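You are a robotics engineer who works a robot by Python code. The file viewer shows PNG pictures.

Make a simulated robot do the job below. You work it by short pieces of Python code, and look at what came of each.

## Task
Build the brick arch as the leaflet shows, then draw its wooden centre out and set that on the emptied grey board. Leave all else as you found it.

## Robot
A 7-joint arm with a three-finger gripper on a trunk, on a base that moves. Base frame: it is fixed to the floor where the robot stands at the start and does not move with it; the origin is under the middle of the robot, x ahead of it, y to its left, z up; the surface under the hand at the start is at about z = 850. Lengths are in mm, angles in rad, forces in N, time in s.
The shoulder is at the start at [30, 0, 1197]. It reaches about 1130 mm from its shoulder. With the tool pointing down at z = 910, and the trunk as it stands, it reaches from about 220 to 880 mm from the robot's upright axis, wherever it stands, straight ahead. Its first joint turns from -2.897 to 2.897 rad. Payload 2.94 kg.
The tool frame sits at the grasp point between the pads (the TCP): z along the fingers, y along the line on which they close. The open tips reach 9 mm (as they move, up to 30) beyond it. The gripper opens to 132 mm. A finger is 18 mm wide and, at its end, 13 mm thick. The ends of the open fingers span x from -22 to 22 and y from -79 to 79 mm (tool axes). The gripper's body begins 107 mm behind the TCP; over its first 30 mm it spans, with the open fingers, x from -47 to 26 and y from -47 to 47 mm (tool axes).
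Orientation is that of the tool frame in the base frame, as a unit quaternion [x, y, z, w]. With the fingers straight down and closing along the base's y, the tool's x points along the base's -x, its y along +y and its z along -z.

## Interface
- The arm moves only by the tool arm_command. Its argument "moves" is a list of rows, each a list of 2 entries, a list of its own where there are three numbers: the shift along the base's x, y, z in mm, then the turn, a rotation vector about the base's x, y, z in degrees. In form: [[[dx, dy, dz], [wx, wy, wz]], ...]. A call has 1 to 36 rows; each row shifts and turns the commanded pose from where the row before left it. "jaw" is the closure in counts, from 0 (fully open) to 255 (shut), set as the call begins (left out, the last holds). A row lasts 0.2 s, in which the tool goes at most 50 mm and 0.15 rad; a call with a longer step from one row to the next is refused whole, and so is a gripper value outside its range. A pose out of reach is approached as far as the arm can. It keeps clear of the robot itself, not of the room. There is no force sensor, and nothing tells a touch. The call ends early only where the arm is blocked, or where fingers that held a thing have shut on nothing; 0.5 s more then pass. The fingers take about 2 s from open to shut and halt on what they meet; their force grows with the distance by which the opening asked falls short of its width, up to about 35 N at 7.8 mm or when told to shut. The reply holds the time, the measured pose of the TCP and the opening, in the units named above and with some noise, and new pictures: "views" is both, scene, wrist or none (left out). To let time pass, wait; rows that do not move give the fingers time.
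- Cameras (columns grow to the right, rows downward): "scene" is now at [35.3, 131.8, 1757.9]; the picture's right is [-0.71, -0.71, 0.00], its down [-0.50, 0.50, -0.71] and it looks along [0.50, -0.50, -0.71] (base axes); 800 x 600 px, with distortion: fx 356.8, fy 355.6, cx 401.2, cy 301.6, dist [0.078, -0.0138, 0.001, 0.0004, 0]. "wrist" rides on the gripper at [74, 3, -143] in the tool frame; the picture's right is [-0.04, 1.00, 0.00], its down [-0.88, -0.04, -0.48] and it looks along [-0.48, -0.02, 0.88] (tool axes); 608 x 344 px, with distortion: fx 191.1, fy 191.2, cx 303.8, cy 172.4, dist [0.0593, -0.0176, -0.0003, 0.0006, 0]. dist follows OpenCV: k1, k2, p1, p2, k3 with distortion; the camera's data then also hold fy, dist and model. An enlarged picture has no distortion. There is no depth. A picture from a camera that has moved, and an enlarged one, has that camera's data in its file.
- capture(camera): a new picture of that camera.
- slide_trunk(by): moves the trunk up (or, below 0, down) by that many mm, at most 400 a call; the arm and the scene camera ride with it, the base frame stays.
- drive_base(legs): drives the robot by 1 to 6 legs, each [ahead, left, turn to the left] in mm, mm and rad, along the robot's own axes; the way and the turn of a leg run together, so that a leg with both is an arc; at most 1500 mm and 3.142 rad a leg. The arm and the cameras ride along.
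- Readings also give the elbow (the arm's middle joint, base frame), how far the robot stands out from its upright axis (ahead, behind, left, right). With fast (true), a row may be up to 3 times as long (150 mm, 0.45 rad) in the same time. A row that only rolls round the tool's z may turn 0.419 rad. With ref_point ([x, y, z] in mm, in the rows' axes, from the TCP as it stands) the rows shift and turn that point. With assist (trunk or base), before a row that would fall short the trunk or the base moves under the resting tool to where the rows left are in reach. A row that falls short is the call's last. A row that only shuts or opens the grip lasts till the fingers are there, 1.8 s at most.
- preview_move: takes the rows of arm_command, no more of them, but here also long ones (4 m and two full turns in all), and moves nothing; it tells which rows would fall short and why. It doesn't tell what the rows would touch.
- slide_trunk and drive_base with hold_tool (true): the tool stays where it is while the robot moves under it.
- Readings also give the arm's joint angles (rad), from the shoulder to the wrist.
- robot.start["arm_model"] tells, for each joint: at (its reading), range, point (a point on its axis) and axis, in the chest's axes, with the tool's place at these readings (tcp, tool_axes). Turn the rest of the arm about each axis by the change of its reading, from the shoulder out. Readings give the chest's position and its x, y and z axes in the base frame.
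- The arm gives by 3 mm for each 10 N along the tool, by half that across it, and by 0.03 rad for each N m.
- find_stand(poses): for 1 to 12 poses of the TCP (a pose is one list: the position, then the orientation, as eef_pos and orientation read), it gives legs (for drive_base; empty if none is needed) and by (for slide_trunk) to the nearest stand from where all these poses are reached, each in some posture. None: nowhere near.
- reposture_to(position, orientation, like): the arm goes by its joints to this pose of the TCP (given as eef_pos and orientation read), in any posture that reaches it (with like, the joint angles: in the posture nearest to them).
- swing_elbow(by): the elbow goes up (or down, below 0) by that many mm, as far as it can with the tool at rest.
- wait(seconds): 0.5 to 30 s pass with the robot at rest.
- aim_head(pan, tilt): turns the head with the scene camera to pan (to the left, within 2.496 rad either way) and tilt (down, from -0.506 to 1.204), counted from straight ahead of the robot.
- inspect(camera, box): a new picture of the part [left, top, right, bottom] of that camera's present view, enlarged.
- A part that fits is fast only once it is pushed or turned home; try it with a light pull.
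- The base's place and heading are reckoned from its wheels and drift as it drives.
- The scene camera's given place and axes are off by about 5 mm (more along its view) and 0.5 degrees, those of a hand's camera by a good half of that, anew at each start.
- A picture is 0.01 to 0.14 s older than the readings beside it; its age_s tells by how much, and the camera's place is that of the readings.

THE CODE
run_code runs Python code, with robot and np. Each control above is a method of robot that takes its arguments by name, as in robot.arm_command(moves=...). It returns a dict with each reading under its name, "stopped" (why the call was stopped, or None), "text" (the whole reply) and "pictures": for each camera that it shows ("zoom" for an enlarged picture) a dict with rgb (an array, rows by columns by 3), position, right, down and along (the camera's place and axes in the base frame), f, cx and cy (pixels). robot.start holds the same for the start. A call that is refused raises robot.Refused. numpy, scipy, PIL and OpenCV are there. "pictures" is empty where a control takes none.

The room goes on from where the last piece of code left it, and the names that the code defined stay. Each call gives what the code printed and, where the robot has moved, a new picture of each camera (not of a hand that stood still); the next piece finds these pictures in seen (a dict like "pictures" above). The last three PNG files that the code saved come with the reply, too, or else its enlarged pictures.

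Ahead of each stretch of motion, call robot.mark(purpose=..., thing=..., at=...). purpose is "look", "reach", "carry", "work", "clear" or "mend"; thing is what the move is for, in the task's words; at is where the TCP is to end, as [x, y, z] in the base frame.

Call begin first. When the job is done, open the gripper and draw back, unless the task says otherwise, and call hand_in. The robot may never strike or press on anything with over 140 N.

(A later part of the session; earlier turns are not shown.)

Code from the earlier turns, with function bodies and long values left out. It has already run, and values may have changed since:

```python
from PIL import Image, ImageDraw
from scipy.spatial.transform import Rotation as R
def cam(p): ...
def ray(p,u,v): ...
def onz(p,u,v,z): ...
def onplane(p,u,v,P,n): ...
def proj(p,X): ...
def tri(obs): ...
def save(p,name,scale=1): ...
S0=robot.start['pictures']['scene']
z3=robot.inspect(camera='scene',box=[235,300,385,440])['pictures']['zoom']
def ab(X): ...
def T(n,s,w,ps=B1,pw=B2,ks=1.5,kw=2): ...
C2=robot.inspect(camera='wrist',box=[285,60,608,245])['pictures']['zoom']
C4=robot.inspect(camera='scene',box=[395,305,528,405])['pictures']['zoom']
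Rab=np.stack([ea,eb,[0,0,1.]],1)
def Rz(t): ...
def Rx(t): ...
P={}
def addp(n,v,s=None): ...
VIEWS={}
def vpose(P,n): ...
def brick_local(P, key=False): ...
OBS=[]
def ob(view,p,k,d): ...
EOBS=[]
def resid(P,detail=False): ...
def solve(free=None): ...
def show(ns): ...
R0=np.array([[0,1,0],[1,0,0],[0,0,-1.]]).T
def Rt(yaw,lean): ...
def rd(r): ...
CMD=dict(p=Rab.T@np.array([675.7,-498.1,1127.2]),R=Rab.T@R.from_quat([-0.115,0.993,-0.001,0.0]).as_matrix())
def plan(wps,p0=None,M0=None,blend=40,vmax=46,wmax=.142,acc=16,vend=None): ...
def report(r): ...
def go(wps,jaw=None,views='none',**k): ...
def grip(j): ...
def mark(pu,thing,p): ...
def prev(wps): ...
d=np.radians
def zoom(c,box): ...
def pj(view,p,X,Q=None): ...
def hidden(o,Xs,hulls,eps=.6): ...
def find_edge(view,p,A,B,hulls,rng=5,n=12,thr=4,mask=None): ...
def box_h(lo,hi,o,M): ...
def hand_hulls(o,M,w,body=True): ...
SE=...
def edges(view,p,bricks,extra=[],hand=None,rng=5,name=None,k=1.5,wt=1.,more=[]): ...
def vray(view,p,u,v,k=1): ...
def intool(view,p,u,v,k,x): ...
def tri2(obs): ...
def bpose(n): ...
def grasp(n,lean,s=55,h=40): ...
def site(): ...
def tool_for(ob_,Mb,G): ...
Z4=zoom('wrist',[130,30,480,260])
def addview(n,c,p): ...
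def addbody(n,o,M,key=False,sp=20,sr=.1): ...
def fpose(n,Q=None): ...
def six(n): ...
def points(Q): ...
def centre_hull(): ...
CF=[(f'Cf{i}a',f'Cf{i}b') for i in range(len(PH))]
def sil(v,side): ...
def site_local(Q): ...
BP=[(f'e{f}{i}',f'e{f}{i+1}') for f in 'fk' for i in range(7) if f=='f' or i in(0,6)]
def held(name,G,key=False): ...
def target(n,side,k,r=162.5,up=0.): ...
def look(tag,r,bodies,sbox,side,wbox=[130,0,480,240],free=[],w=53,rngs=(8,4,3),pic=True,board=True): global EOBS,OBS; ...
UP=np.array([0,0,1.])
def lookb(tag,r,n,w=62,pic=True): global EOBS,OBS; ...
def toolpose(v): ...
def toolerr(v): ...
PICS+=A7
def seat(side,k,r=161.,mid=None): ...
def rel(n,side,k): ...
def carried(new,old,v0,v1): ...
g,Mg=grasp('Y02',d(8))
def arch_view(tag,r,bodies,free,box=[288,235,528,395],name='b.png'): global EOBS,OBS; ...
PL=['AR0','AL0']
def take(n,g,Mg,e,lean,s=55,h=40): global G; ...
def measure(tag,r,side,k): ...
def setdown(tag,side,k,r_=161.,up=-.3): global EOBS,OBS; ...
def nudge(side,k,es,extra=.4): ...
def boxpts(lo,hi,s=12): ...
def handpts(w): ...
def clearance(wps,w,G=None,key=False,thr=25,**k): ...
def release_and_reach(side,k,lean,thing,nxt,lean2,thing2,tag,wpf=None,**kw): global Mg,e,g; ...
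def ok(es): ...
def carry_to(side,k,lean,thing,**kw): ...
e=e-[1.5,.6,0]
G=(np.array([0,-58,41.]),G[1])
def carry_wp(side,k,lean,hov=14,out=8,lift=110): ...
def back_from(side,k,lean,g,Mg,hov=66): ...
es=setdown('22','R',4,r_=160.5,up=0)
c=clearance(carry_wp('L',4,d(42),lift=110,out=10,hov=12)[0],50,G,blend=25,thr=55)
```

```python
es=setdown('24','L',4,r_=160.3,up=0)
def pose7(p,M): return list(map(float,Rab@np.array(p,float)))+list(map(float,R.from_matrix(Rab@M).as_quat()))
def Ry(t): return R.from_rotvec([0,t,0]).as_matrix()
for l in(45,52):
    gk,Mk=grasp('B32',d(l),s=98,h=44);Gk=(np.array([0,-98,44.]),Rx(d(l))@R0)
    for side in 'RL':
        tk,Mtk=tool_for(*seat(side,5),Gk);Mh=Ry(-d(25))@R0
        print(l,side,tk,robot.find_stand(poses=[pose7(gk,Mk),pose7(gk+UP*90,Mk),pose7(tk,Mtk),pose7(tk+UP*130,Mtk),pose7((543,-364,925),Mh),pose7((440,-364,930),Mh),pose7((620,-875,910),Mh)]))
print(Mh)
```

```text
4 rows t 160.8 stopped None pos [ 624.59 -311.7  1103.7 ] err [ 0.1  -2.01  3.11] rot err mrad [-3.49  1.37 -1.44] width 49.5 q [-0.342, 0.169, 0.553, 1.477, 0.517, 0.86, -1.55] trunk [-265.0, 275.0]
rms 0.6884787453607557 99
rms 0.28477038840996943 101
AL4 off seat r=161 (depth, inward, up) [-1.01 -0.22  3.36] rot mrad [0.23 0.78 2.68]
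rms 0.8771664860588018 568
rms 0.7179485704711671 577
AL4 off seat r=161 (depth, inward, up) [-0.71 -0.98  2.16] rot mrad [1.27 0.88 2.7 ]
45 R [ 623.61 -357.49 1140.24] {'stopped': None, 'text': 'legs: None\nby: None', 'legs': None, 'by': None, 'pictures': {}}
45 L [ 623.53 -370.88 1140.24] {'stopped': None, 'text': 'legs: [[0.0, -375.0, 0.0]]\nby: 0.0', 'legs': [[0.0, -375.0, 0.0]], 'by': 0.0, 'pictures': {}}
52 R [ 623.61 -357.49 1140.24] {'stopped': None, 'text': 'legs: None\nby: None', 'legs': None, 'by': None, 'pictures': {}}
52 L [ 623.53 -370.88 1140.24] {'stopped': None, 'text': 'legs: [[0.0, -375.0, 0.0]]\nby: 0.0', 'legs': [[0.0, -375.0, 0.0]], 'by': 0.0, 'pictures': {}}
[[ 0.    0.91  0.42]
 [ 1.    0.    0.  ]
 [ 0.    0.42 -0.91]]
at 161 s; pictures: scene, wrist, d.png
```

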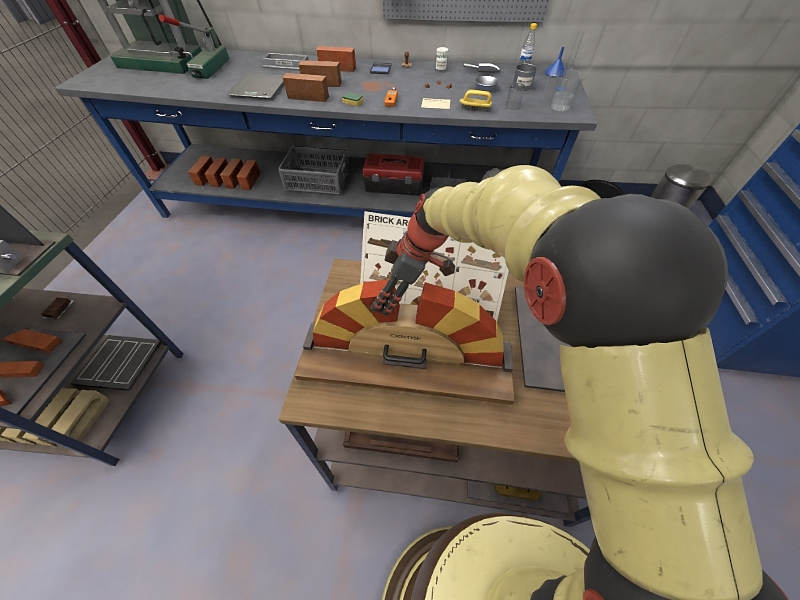

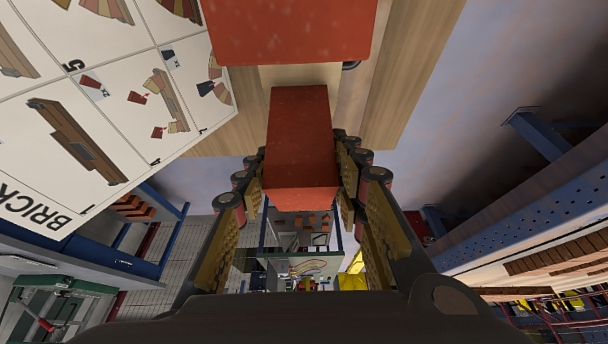

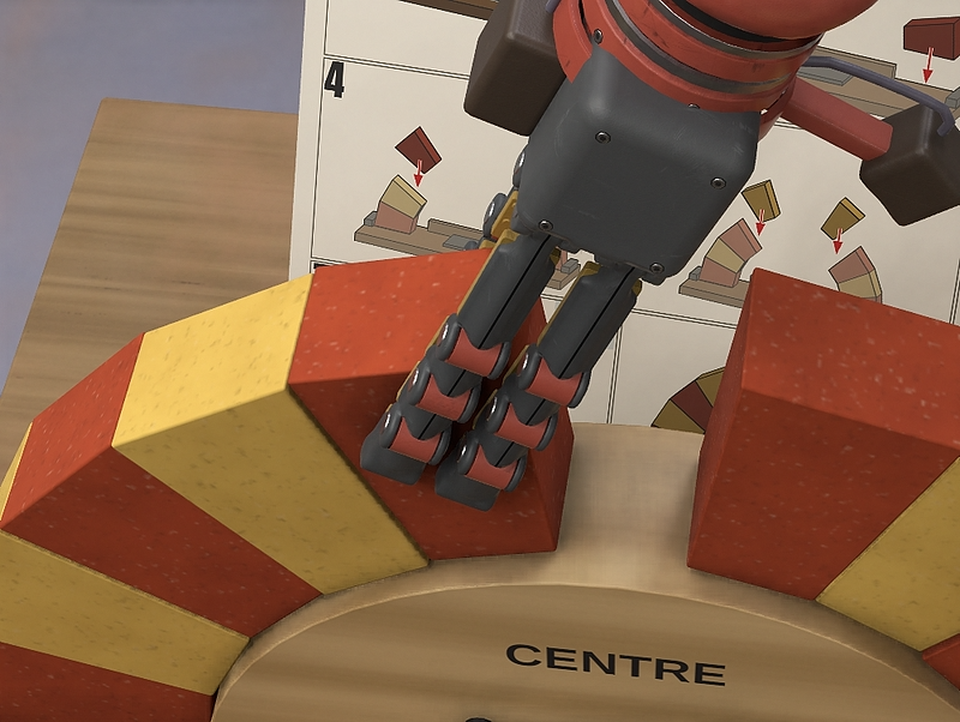

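```python
sM=seat('L',4)[1]
r=go([(CMD['p']+sM@np.array([0,.3,-1.5]),CMD['R'])])
addbody('AL4',*seat('L',4),sp=2,sr=.01);PL.append('AL4')
q=CMD['p']+np.array([0,-20,115]);wp=[(q,Rt(P['syaw']+np.pi,d(-18)))]
clearance(wp,62)
mark('clear','red brick',q);r=grip(135)
r=go(wp,views='both')
for s,w in [((44,574),(46,221)),((112,668),(78,380))]: print(s,vray('w4',Z4,*s,2))
for uv in [(44,574),(112,668),(100,527),(158,520)]:
    o,dd=vray('w4',Z4,*uv,2);print(uv,[o+dd*(z-o[2])/dd[2] for z in(0,150,250)])
```

```text
1 rows t 161.0 stopped None pos [ 624.61 -311.6  1103.7 ] err [ 0.12 -3.15  4.  ] rot err mrad [-3.74  1.7  -2.98] width 49.5 q [-0.344, 0.171, 0.552, 1.477, 0.517, 0.859, -1.548] trunk [-265.0, 275.0]
clearance 6 [(5.6, 'fingers', 'AL4', 2.0), (9.8, 'fingers', 'AL3', 0.0)]
t 162.3 stopped None pos [ 622.86 -308.11 1100.6 ] err [-1.63  0.34  0.9 ] rot err mrad [-4.96  3.23 -2.66] width 62.5 q [-0.347, 0.175, 0.555, 1.475, 0.518, 0.853, -1.548] trunk [-265.0, 275.0]
6 rows t 164.0 stopped None pos [ 625.08 -326.71 1215.7 ] err [0.58 1.74 1.  ] rot err mrad [0.77 4.54 0.2 ] width 62.5 q [-0.353, 0.129, 0.421, 1.408, 0.335, 1.094, -1.351] trunk [-265.0, 275.0]
(44, 574) (array([ 625.56, -517.12, 1093.88]), array([-0.7 , -0.46, -0.55]))
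(112, 668) (array([ 625.56, -517.12, 1093.88]), array([-0.64, -0.58, -0.51]))
(44, 574) [array([ -778.62, -1436.52,     0.  ]), array([ -586.07, -1310.44,   150.  ]), array([ -457.7 , -1226.39,   250.  ])]
(112, 668) [array([ -760.32, -1768.77,     0.  ]), array([ -570.28, -1597.13,   150.  ]), array([ -443.59, -1482.71,   250.  ])]
(100, 527) [array([ -579.54, -1304.38,     0.  ]), array([ -414.29, -1196.43,   150.  ]), array([ -304.12, -1124.46,   250.  ])]
(158, 520) [array([ -437.91, -1291.56,     0.  ]), array([ -292.08, -1185.36,   150.  ]), array([ -194.86, -1114.56,   250.  ])]
at 164 s; pictures: scene, wrist
```

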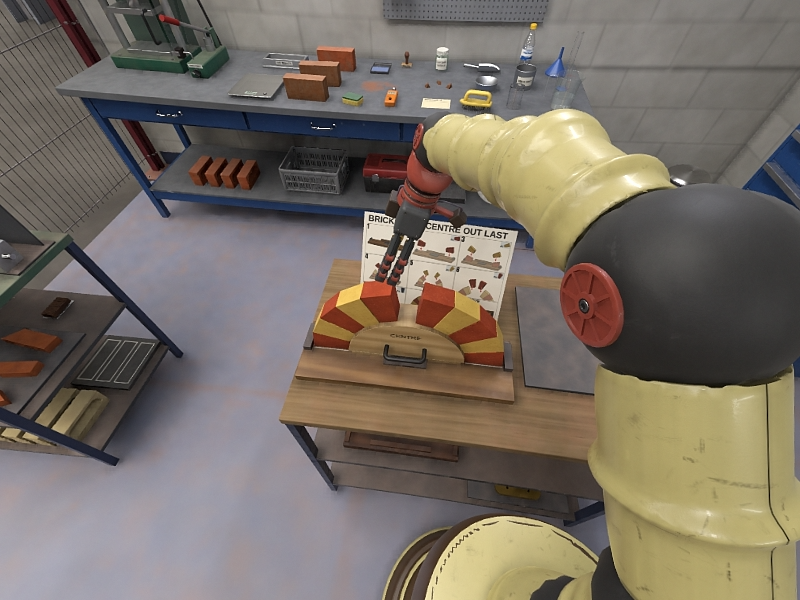

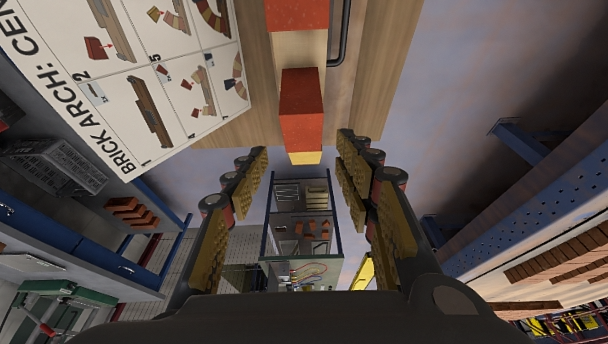

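```python
for n in PL:
    o,M=fpose(n);addbody(n,o,M,sp=1.5,sr=.004)
A25=look('25',r,list(PL),[335,265,468,365],None,wbox=[180,0,430,180],free=['AR4','AL4','AR3','AL3'],w=62,board=False)
for n in PL[-4:]: rel(n,n[1],int(n[2]))
X=points(P)
for q_ in('ntf','ntk','ktf','ktk'): print(q_,X['AL4'+q_],X['AR4'+q_],np.linalg.norm(X['AL4'+q_]-X['AR4'+q_]))
H25=zoom('scene',[360,325,452,394]);save(H25,'c.png',1.5)
```

```text
rms 0.8903413688946029 1064
rms 0.6808260715038265 1109
rms 0.5383768165976272 1085
AR3 off seat r=161 (depth, inward, up) [1.13 0.33 0.85] rot mrad [-2.27  3.31 -3.82]
AL3 off seat r=161 (depth, inward, up) [ 1.1  -0.42  1.95] rot mrad [-1.29 -1.32  4.34]
AR4 off seat r=161 (depth, inward, up) [-0.87 -1.76  1.98] rot mrad [ 0.44 -2.56 -2.88]
AL4 off seat r=161 (depth, inward, up) [-1.15 -0.76  1.56] rot mrad [1.35 3.58 1.01]
ntf [ 649.52 -342.1  1038.24] [ 598.   -386.44 1039.13] 67.98523774135204
ntk [ 600.14 -341.68 1038.12] [ 647.38 -386.66 1039.31] 65.24200066821379
ktf [ 649.41 -327.79 1137.68] [ 597.57 -400.65 1138.59] 89.42033386748183
ktk [ 600.02 -327.38 1137.56] [ 646.95 -400.87 1138.77] 87.20977870931281
at 164 s; pictures: a.png, b.png, c.png
```

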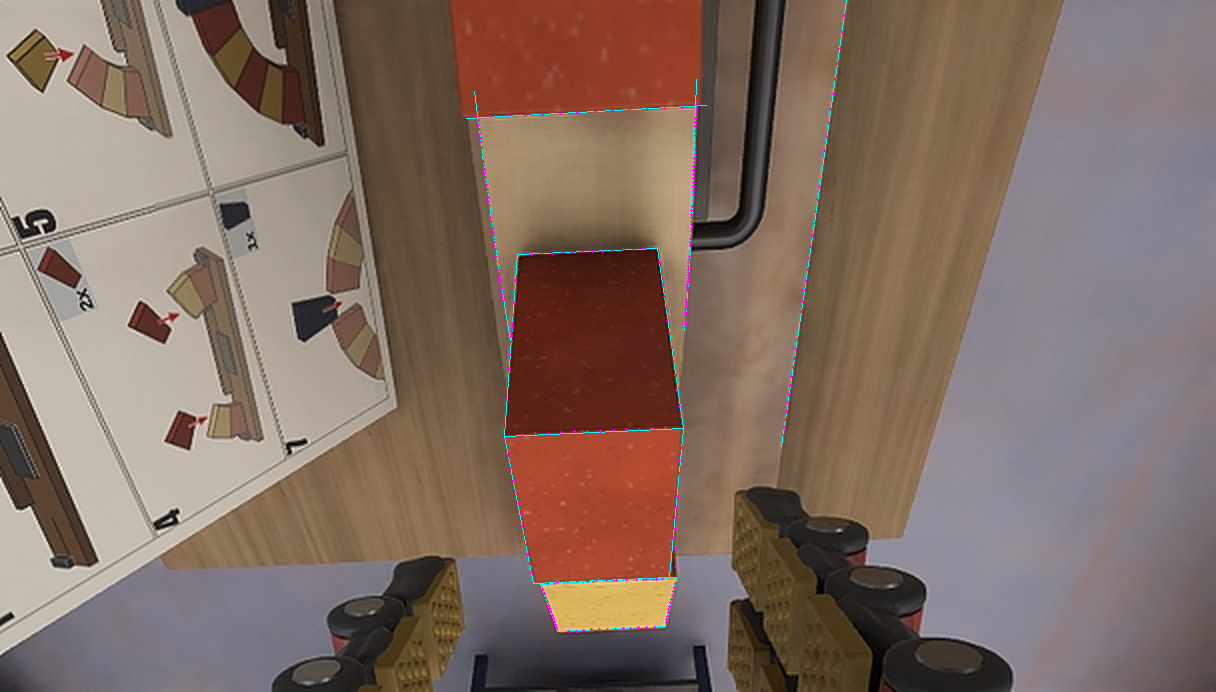

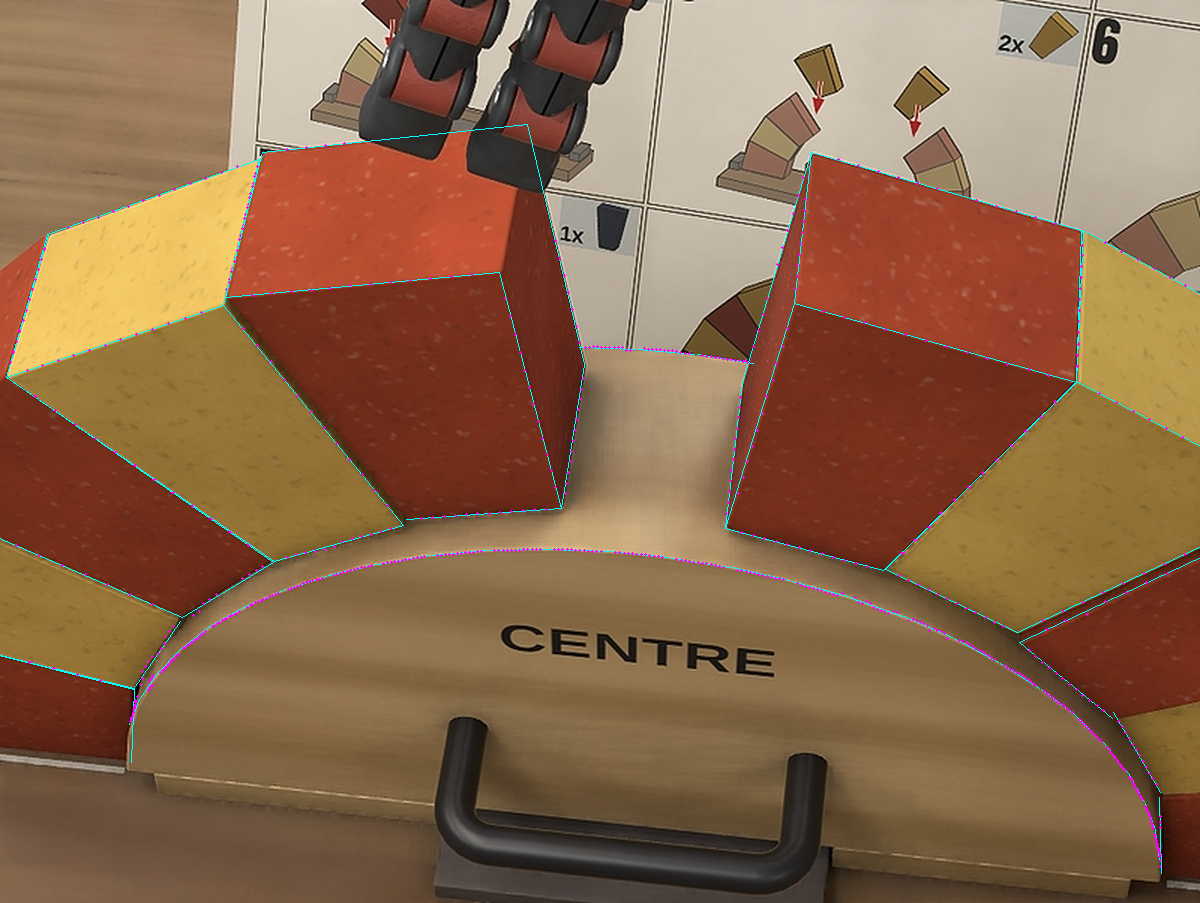

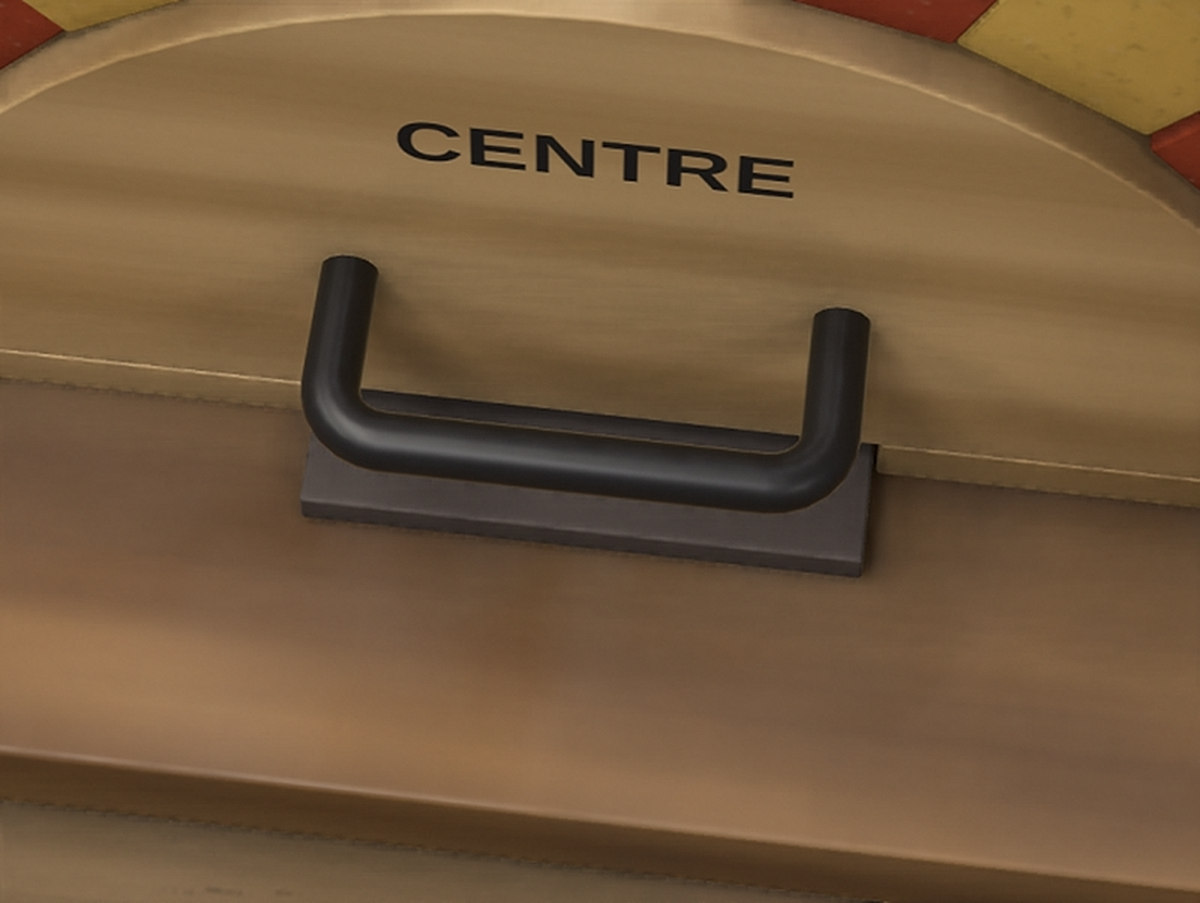

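```python
a_=zoom('wrist',[105,92,205,152]);Image.fromarray(a_['rgb']).rotate(-100,expand=True,resample=Image.BICUBIC).resize((900,1330),Image.LANCZOS).save('a.png')
Hw=zoom('wrist',[285,0,405,75]);save(Hw,'b.png',2)
im=Image.fromarray(np.clip(C4['rgb'][290:400,130:440].astype(float)*1.7,0,255).astype(np.uint8)).resize((1240,440),Image.LANCZOS)
im2=Image.fromarray(np.clip(z3['rgb'][150:390,330:620].astype(float)*1.5,0,255).astype(np.uint8)).resize((870,720),Image.LANCZOS)
c_=Image.new('RGB',(1240,1160));c_.paste(im,(0,0));c_.paste(im2,(0,440));c_.save('c.png')
```

```text
at 164 s; pictures: a.png, b.png, c.png
```

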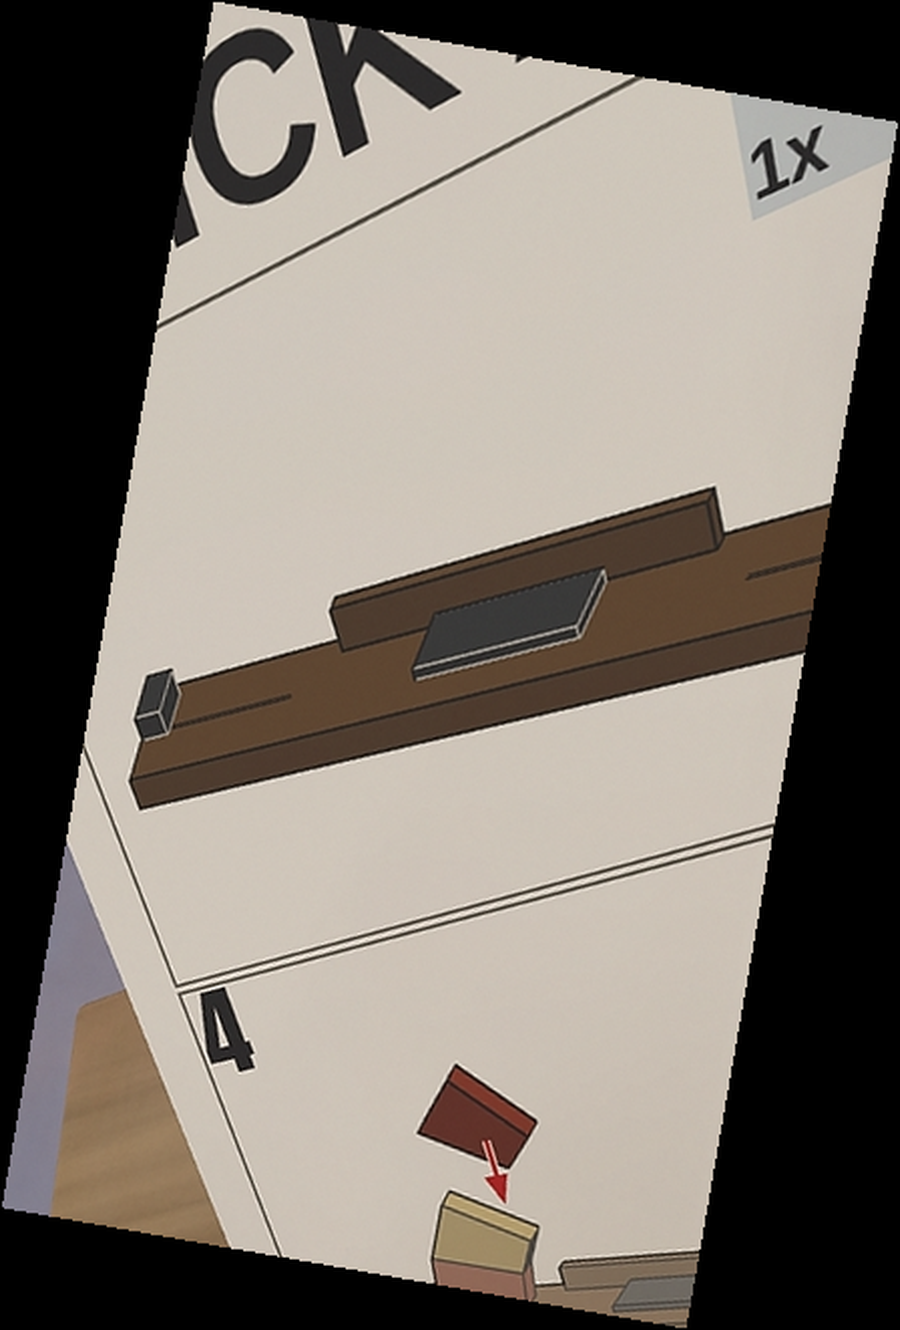

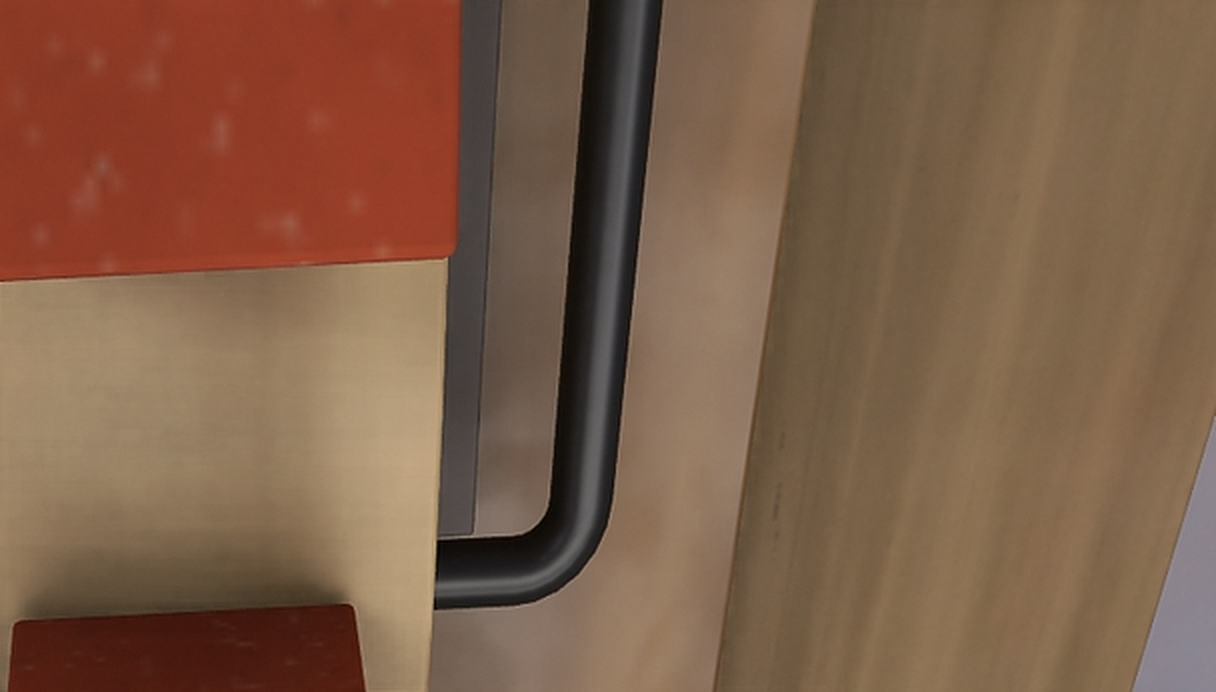

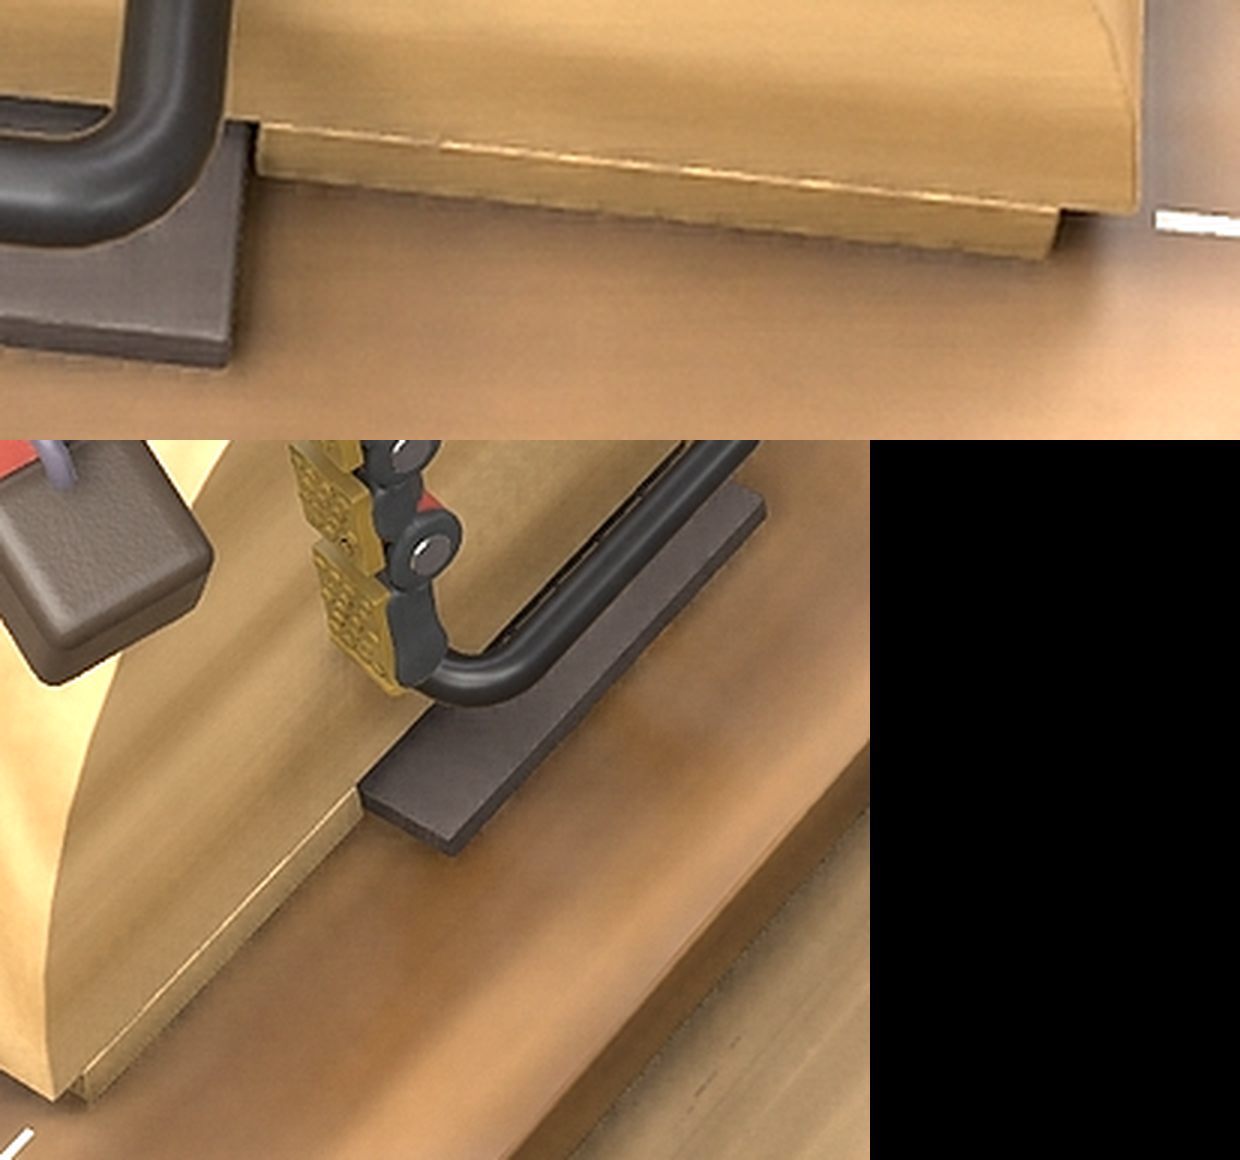

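```python
def plane_of(view,p,uv1,uv2,k):
    o,d1=vray(view,p,*uv1,k);_,d2=vray(view,p,*uv2,k);n=np.cross(d1,d2);n/=np.linalg.norm(n);return n,n@o
so,sM=site()
pl=[plane_of('w25',Hw,(625,0),(585,480),2),plane_of('s25',H25,(420,446),(740,480),1.5),plane_of('w1',C2,(650,195),(780,191),2),plane_of('s1',C4,(20,488),(190,505),1.5)]
A_=np.array([(n@sM)[[0,2]] for n,c in pl]);b_=np.array([c-n@so for n,c in pl]);x=np.linalg.lstsq(A_,b_,rcond=None)[0];print('bar in site frame (a,z)',x,A_@x-b_)
HB=np.array([x[0],0,x[1]])
def on_site_plane(view,p,u,v,k,ax,val):
    o,dd=vray(view,p,u,v,k);so,sM=site();o=sM.T@(o-so);dd=sM.T@dd;return o+dd*(val-o[ax])/dd[ax]
for uv in[(313,320),(369,325),(808,370),(866,375),(580,434),(578,492),(350,266),(842,319)]: print(uv,on_site_plane('s25',H25,*uv,1.5,2,x[1]))
for uv in[(880,473),(862,575),(302,516)]: print(uv,on_site_plane('s25',H25,*uv,1.5,2,0))
# crate: start scene picture, in the work frame
for uv in [(574,392),(578,383),(590,340),(660,426)]: print([ab(onz(S0,*uv,z)).round() for z in(0,200)])
save(dict(rgb=S0['rgb'][320:450,550:700]),'a.png',6)
```

```text
bar in site frame (a,z) [-45.96  61.75] [ 0.03  0.2  -0.07 -0.24]
(313, 320) [-20.03  55.31  61.75]
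(369, 325) [-19.82  43.97  61.75]
(808, 370) [-19.54 -44.42  61.75]
(866, 375) [-19.29 -55.98  61.75]
(580, 434) [-39.33  -0.96  61.75]
(578, 492) [-52.13  -2.06  61.75]
(350, 266) [-6.68 49.77 61.75]
(842, 319) [ -7.06 -50.19  61.75]
(880, 473) [ -6.74 -61.21   0.  ]
(862, 575) [-31.   -59.32   0.  ]
(302, 516) [-31.42  58.45   0.  ]
[array([ -187., -1282.,     0.]), array([ -159., -1123.,   200.])]
[array([ -193., -1353.,     0.]), array([ -163., -1185.,   200.])]
[array([ -185., -1711.,     0.]), array([ -156., -1502.,   200.])]
[array([ -583., -1313.,    -0.]), array([ -510., -1150.,   200.])]
at 164 s; pictures: a.png
```

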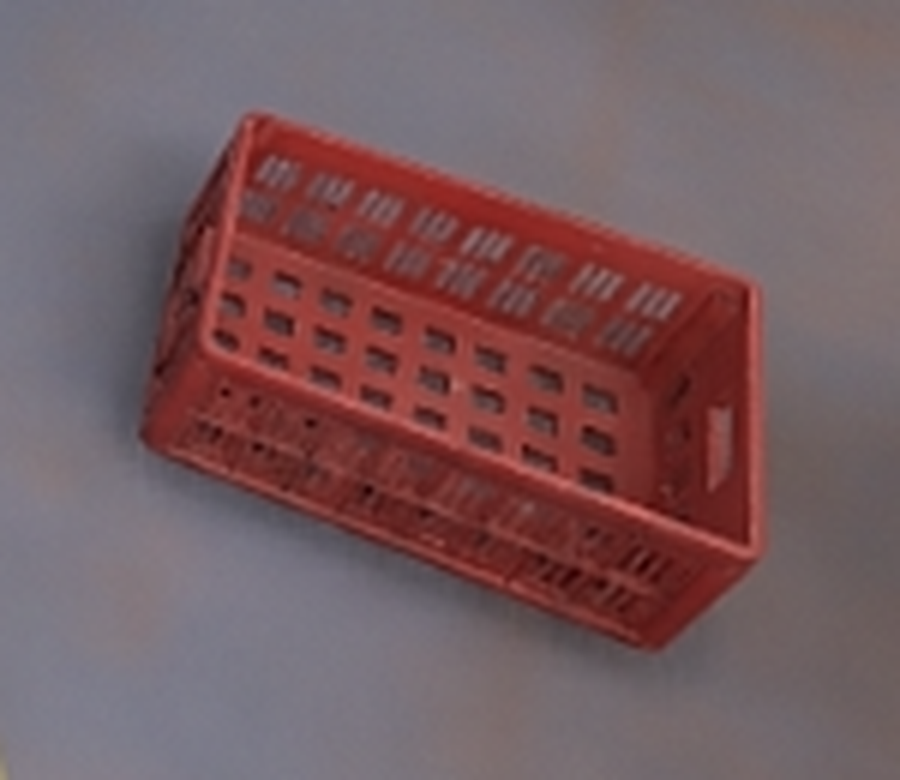

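```python
gk,Mk=grasp('B32',d(52),s=98,h=44)
mark('reach','blue key brick',gk)
r0=r
r=robot.drive_base(legs=[[0,-350,0]])
print(r['text']);print(r0['robot x, y, heading'])
def Tb(r):
    x,y,h=r['robot x, y, heading'];return Rab.T@np.array([x,y,0]),Rz(h)
(o0,M0_),(o1,M1_)=Tb(r0),Tb(r);dM=M1_@M0_.T
CMD['p']=o1+dM@(CMD['p']-o0);CMD['R']=dM@CMD['R'];report(r)
```

```text
t: 166.4
eef_pos: [766.6, -527.3, 1213.9]
orientation: [0.771, -0.617, -0.124, -0.094]
width: 62.5
joint angles: [-0.356, 0.133, 0.421, 1.407, 0.333, 1.094, -1.349]
elbow: [448.5, -829.4, 1594.6]
trunk travel left (down, up): [-265.0, 275.0]
robot x, y, heading: [268.4, -940.5, 0.229]
stands out: [635.0, 272.0, 320.0, 270.0]
chest position: [272.8, -935.3, 1199.2]
chest axes: [[0.974, 0.2265, -0.0043], [-0.2265, 0.974, -0.0039], [0.0033, 0.0047, 1.0]]
head pan, tilt: [0.12, 0.902]
[186.9, -590.6, 0.23]
t 166.4 stopped None pos [ 626.2  -688.18 1213.9 ] err [ 1.83  0.11 -0.8 ] rot err mrad [-1.62  8.09 -1.09] width 62.5 q [-0.356, 0.133, 0.421, 1.407, 0.333, 1.094, -1.349] trunk [-265.0, 275.0]
at 166 s; pictures: scene, wrist
```

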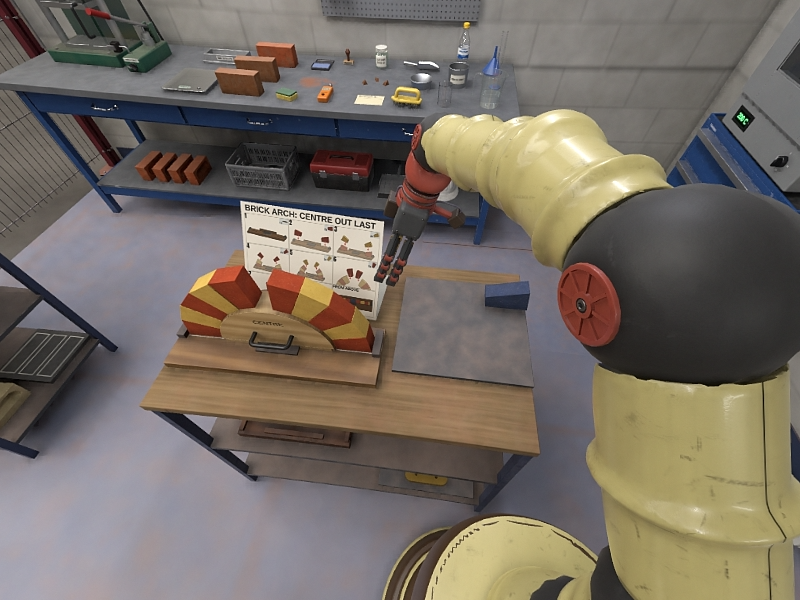

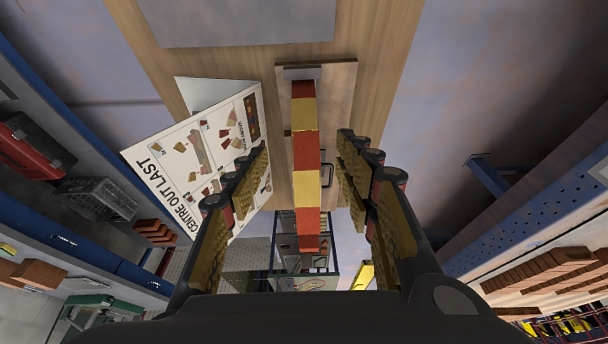

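```python
addview('s26','scene',seen['scene']);addview('w26','wrist',seen['wrist'])
for n,s in(('ox',10),('oy',10),('oyaw',.02)): addp(n,0,s)
DRIFT={'s26','w26'};_vpose=vpose;OC=o1.copy()
def vpose(Q,n):
    o,M=_vpose(Q,n)
    if n in DRIFT:
        Z=Rz(Q['oyaw']);return OC+Z@(o-OC)+[Q['ox'],Q['oy'],0],Z@M
    return o,M
zs=zoom('scene',[160,240,395,410]);zs2=zoom('scene',[380,265,550,392]);zw=zoom('wrist',[200,40,410,260])
hh=hand_hulls(CMD['p'],CMD['R'],62)
A26=[('s26',zs,list(PL),CF+SE+BP,hh),('s26',zs2,['B32'],[],hh),('w26',zw,list(PL),CF+SE+BP,hand_hulls(CMD['p'],CMD['R'],62,False))]
edges(*A26[0],rng=12,name='a.png');edges(*A26[1],rng=12,name='b.png');edges(*A26[2],rng=10,name='c.png',k=2);
```

```text
at 166 s; pictures: a.png, b.png, c.png
```

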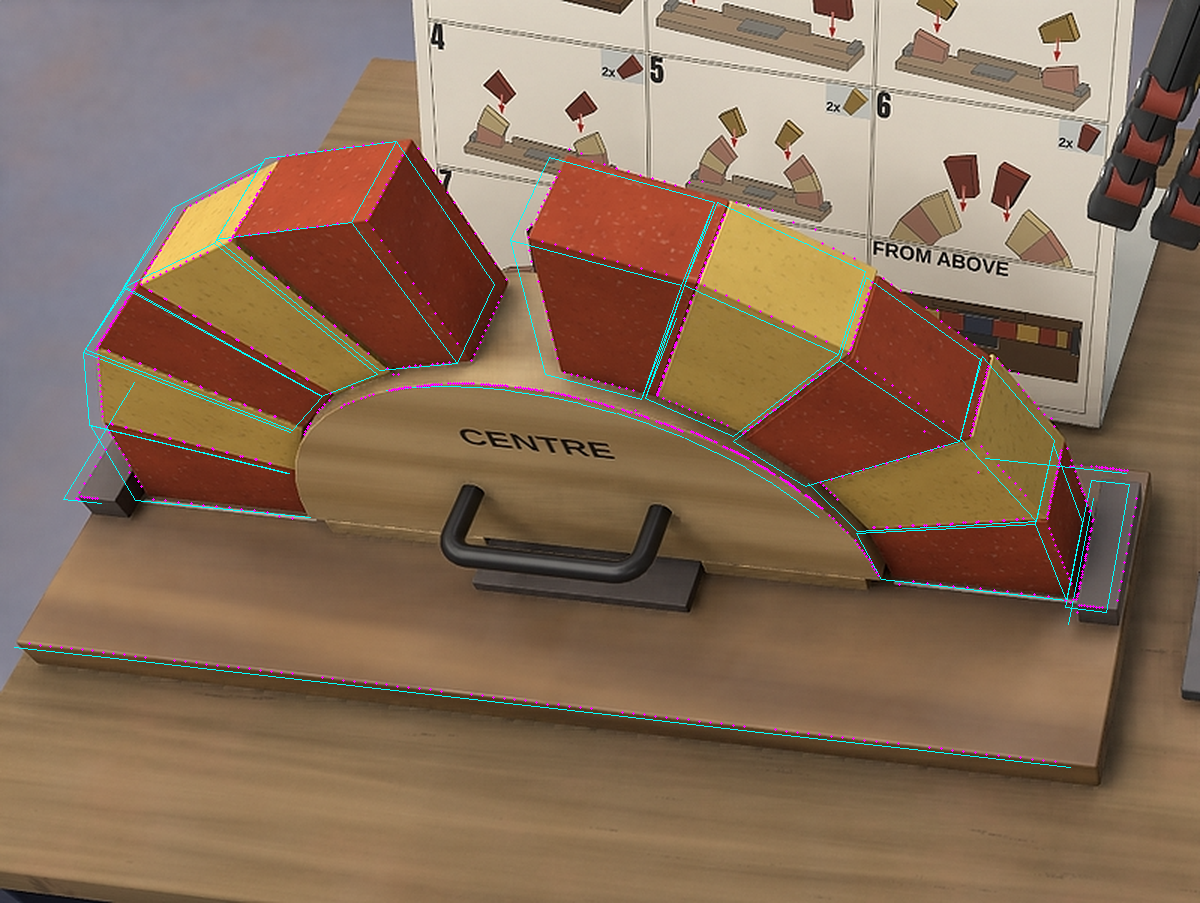

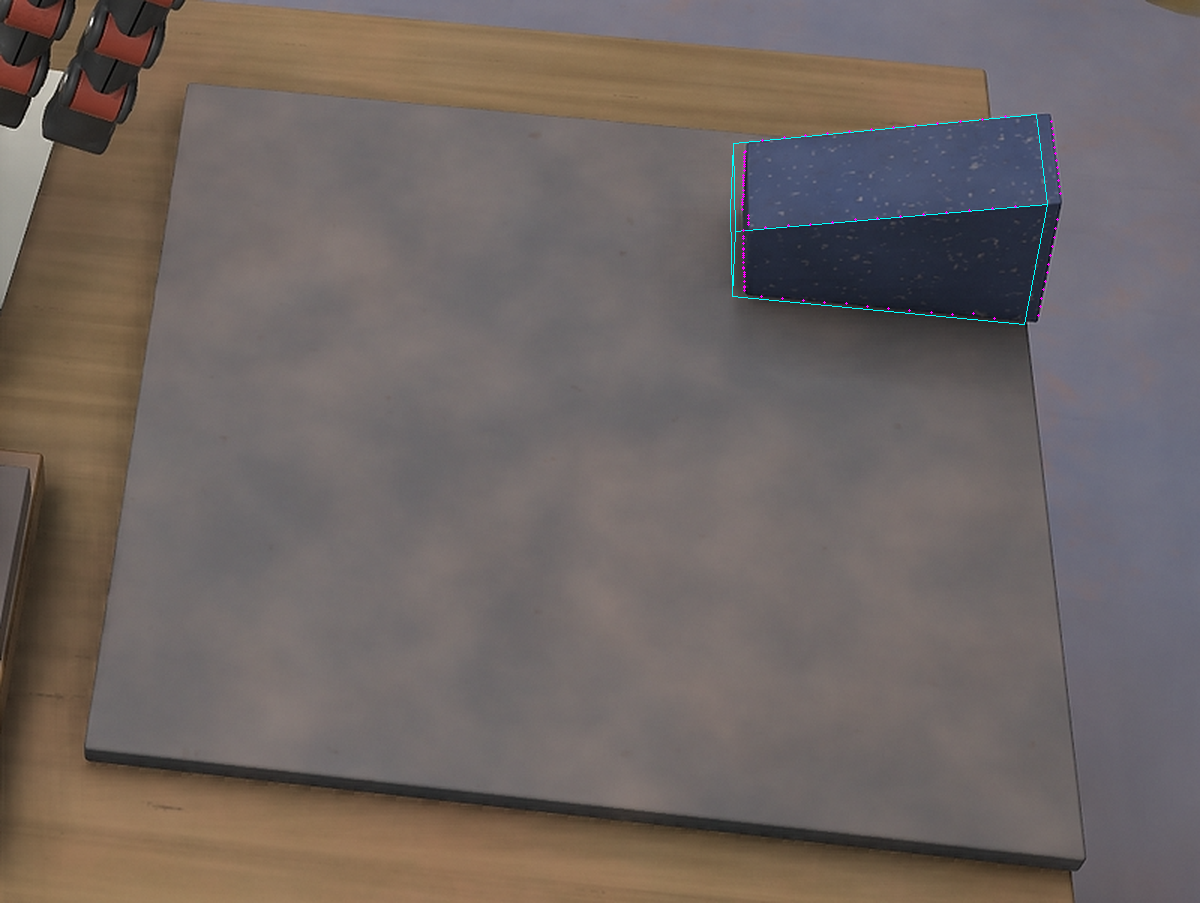

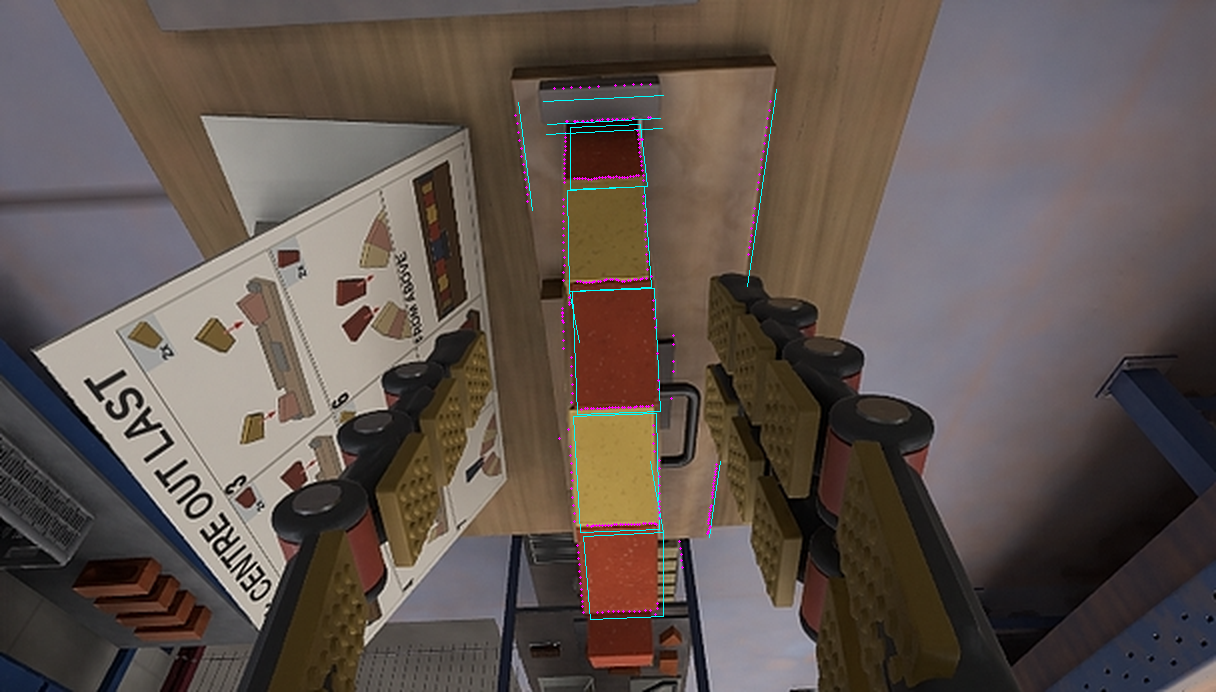

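```python
def fit(A,free,rngs=(8,4,3),obs=False):
    global OBS,EOBS
    keep=(OBS,EOBS)
    if not obs: OBS=[]
    for rng in rngs: EOBS=[e for a in A for e in edges(*a,rng=rng)];solve(free)
    OBS,EOBS=keep
P['oy']=7
fit(A26,['ox','oy','oyaw']+six('s26')+six('w26'))
fit(A26+A25,['ox','oy','oyaw']+six('s26')+six('w26')+six('s25')+six('w25')+[x for n in PL for x in six(n)],rngs=(3,2))
show(['ox','oy','oyaw']+six('s26')+six('w26'))
for n in PL: rel(n,n[1],int(n[2]))
addp('t0K',P['t0'],2);addp('angK',P['ang'],.02)
fit([(a[0],a[1],a[2],[],a[4]) for a in PICS[:5]]+[A26[1]],['t0K','angK','LK','B32a','B32b','B32y'],rngs=(3,));show(['t0K','angK','LK','B32a','B32b','B32y'])
for uv in[(188,85),(85,748),(1084,858)]:
    o,dd=vray('s26',zs2,*uv,1.5);print('board',o+dd*(P['gz']-o[2])/dd[2])
```

```text
rms 0.9826657904112145 1536
rms 0.8103863633004799 1538
rms 0.7299605342726592 1522
rms 0.5131668416793832 2634
rms 0.44085034768401427 2627
ox=-2.385±0.87  oy=5.06±0.98  oyaw=0.002537±0.0015  s26_t0=1.037±0.84  s26_t1=0.0538±0.69  s26_t2=-0.3611±0.51  s26_r0=0.0007922±0.00055  s26_r1=0.0003578±0.00097  s26_r2=0.001701±0.0012  w26_t0=-0.05712±0.78  w26_t1=0.9824±0.71  w26_t2=0.6034±0.69  w26_r0=7.07e-05±0.0018  w26_r1=-0.001239±0.0015  w26_r2=0.001184±0.0015
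AR0 off seat r=161 (depth, inward, up) [-0.79  0.37  1.92] rot mrad [ 1.75  3.02 -8.78]
AL0 off seat r=161 (depth, inward, up) [ 0.92  0.8  -0.41] rot mrad [ 0.02 -6.83  9.25]
AR1 off seat r=161 (depth, inward, up) [-0.26 -0.25  1.59] rot mrad [-4.42  0.73 -3.72]
AL1 off seat r=161 (depth, inward, up) [ 0.24 -0.2   0.08] rot mrad [ 0.36 -6.02  1.49]
AR2 off seat r=161 (depth, inward, up) [-2.65 -0.39  1.81] rot mrad [-6.06  1.84 -3.49]
AL2 off seat r=161 (depth, inward, up) [0.35 0.12 1.75] rot mrad [-3.06  1.48 -1.88]
AR3 off seat r=161 (depth, inward, up) [ 0.49 -0.34  1.75] rot mrad [ 0.02 -0.98 -3.15]
AL3 off seat r=161 (depth, inward, up) [ 0.91 -0.18  1.75] rot mrad [-1.94 -1.52  4.43]
AR4 off seat r=161 (depth, inward, up) [ 0.26 -0.45  1.32] rot mrad [ 1.46 -3.02 -1.65]
AL4 off seat r=161 (depth, inward, up) [-1.32 -0.5   1.55] rot mrad [0.03 4.74 0.56]
rms 0.43393600820152817 2543
t0K=45.37±0.27  angK=0.2864±0.0033  LK=126.1±0.13  B32a=831.4±0.23  B32b=-945.3±0.11  B32y=-0.005192±0.0026
board [ 901.83 -688.89  866.15]
board [ 554.82 -686.72  866.15]
board [  553.   -1064.61   866.15]
at 166 s; pictures: none, as the robot has not moved
```

```python
Z=Rz(P['oyaw']);DOFF=OC-Z@OC+np.array([P['ox'],P['oy'],0]);Rab=Rab@Z.T
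CMD['p']=Z@CMD['p']+DOFF;CMD['R']=Z@CMD['R']
def rd(r): return Rab.T@np.array(r['eef_pos'])+DOFF,Rab.T@R.from_quat(r['orientation']).as_matrix()
_addview2=addview
def addview(n,c,p):
    _addview2(n,c,p);VIEWS[n]=(c,VIEWS[n][1]+DOFF,VIEWS[n][2])
def mark(pu,thing,p): robot.mark(purpose=pu,thing=thing,at=[round(float(x),1) for x in Rab@(np.array(p,float)-DOFF)])
LKEY=d(52);g,Mg=grasp('B32',LKEY,s=98,h=44)
wp=[(((CMD['p']+g+UP*110)/2+[0,0,15]),Rx(d(35))@Rt(d(90),0)),(g+UP*110,Mg),(g+UP*80,Mg,28)]
Gk=(np.array([0,-98,44.]),Rx(LKEY)@R0);tk,Mtk=tool_for(*seat('L',5),Gk)
print(prev(wp+[(g,Mg),(g+UP*80,Mg),((700,-700,1250),Rx(d(40))@Rt(d(90),0)),(tk+UP*140,Mtk),(tk,Mtk)]))
c=clearance(wp,62,thr=50)
mark('reach','blue key brick',g)
r=go(wp,jaw=125,blend=25,views='both');e=lookb('27',r,'B32',w=67)
```

```text
every row is in reach
clearance 26 [(17.4, 'fingers', 'B32', 26.0)]
26 rows t 172.7 stopped None pos [  833.63 -1045.61   991.4 ] err [ 2.77 -2.3   1.25] rot err mrad [ 2.84  2.49 -1.82] width 67.1 q [0.365, 1.082, 0.183, 0.831, 0.838, 1.496, 0.944] trunk [-265.0, 275.0]
rms 0.3684829325398351 90
rms 0.34687664403689694 90
rms 0.3483587839287744 90
seen tool - commanded [ 3.52 -2.36  1.73] [ 2.88  2.02 -5.04]
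at 173 s; pictures: scene, wrist, a.png
```

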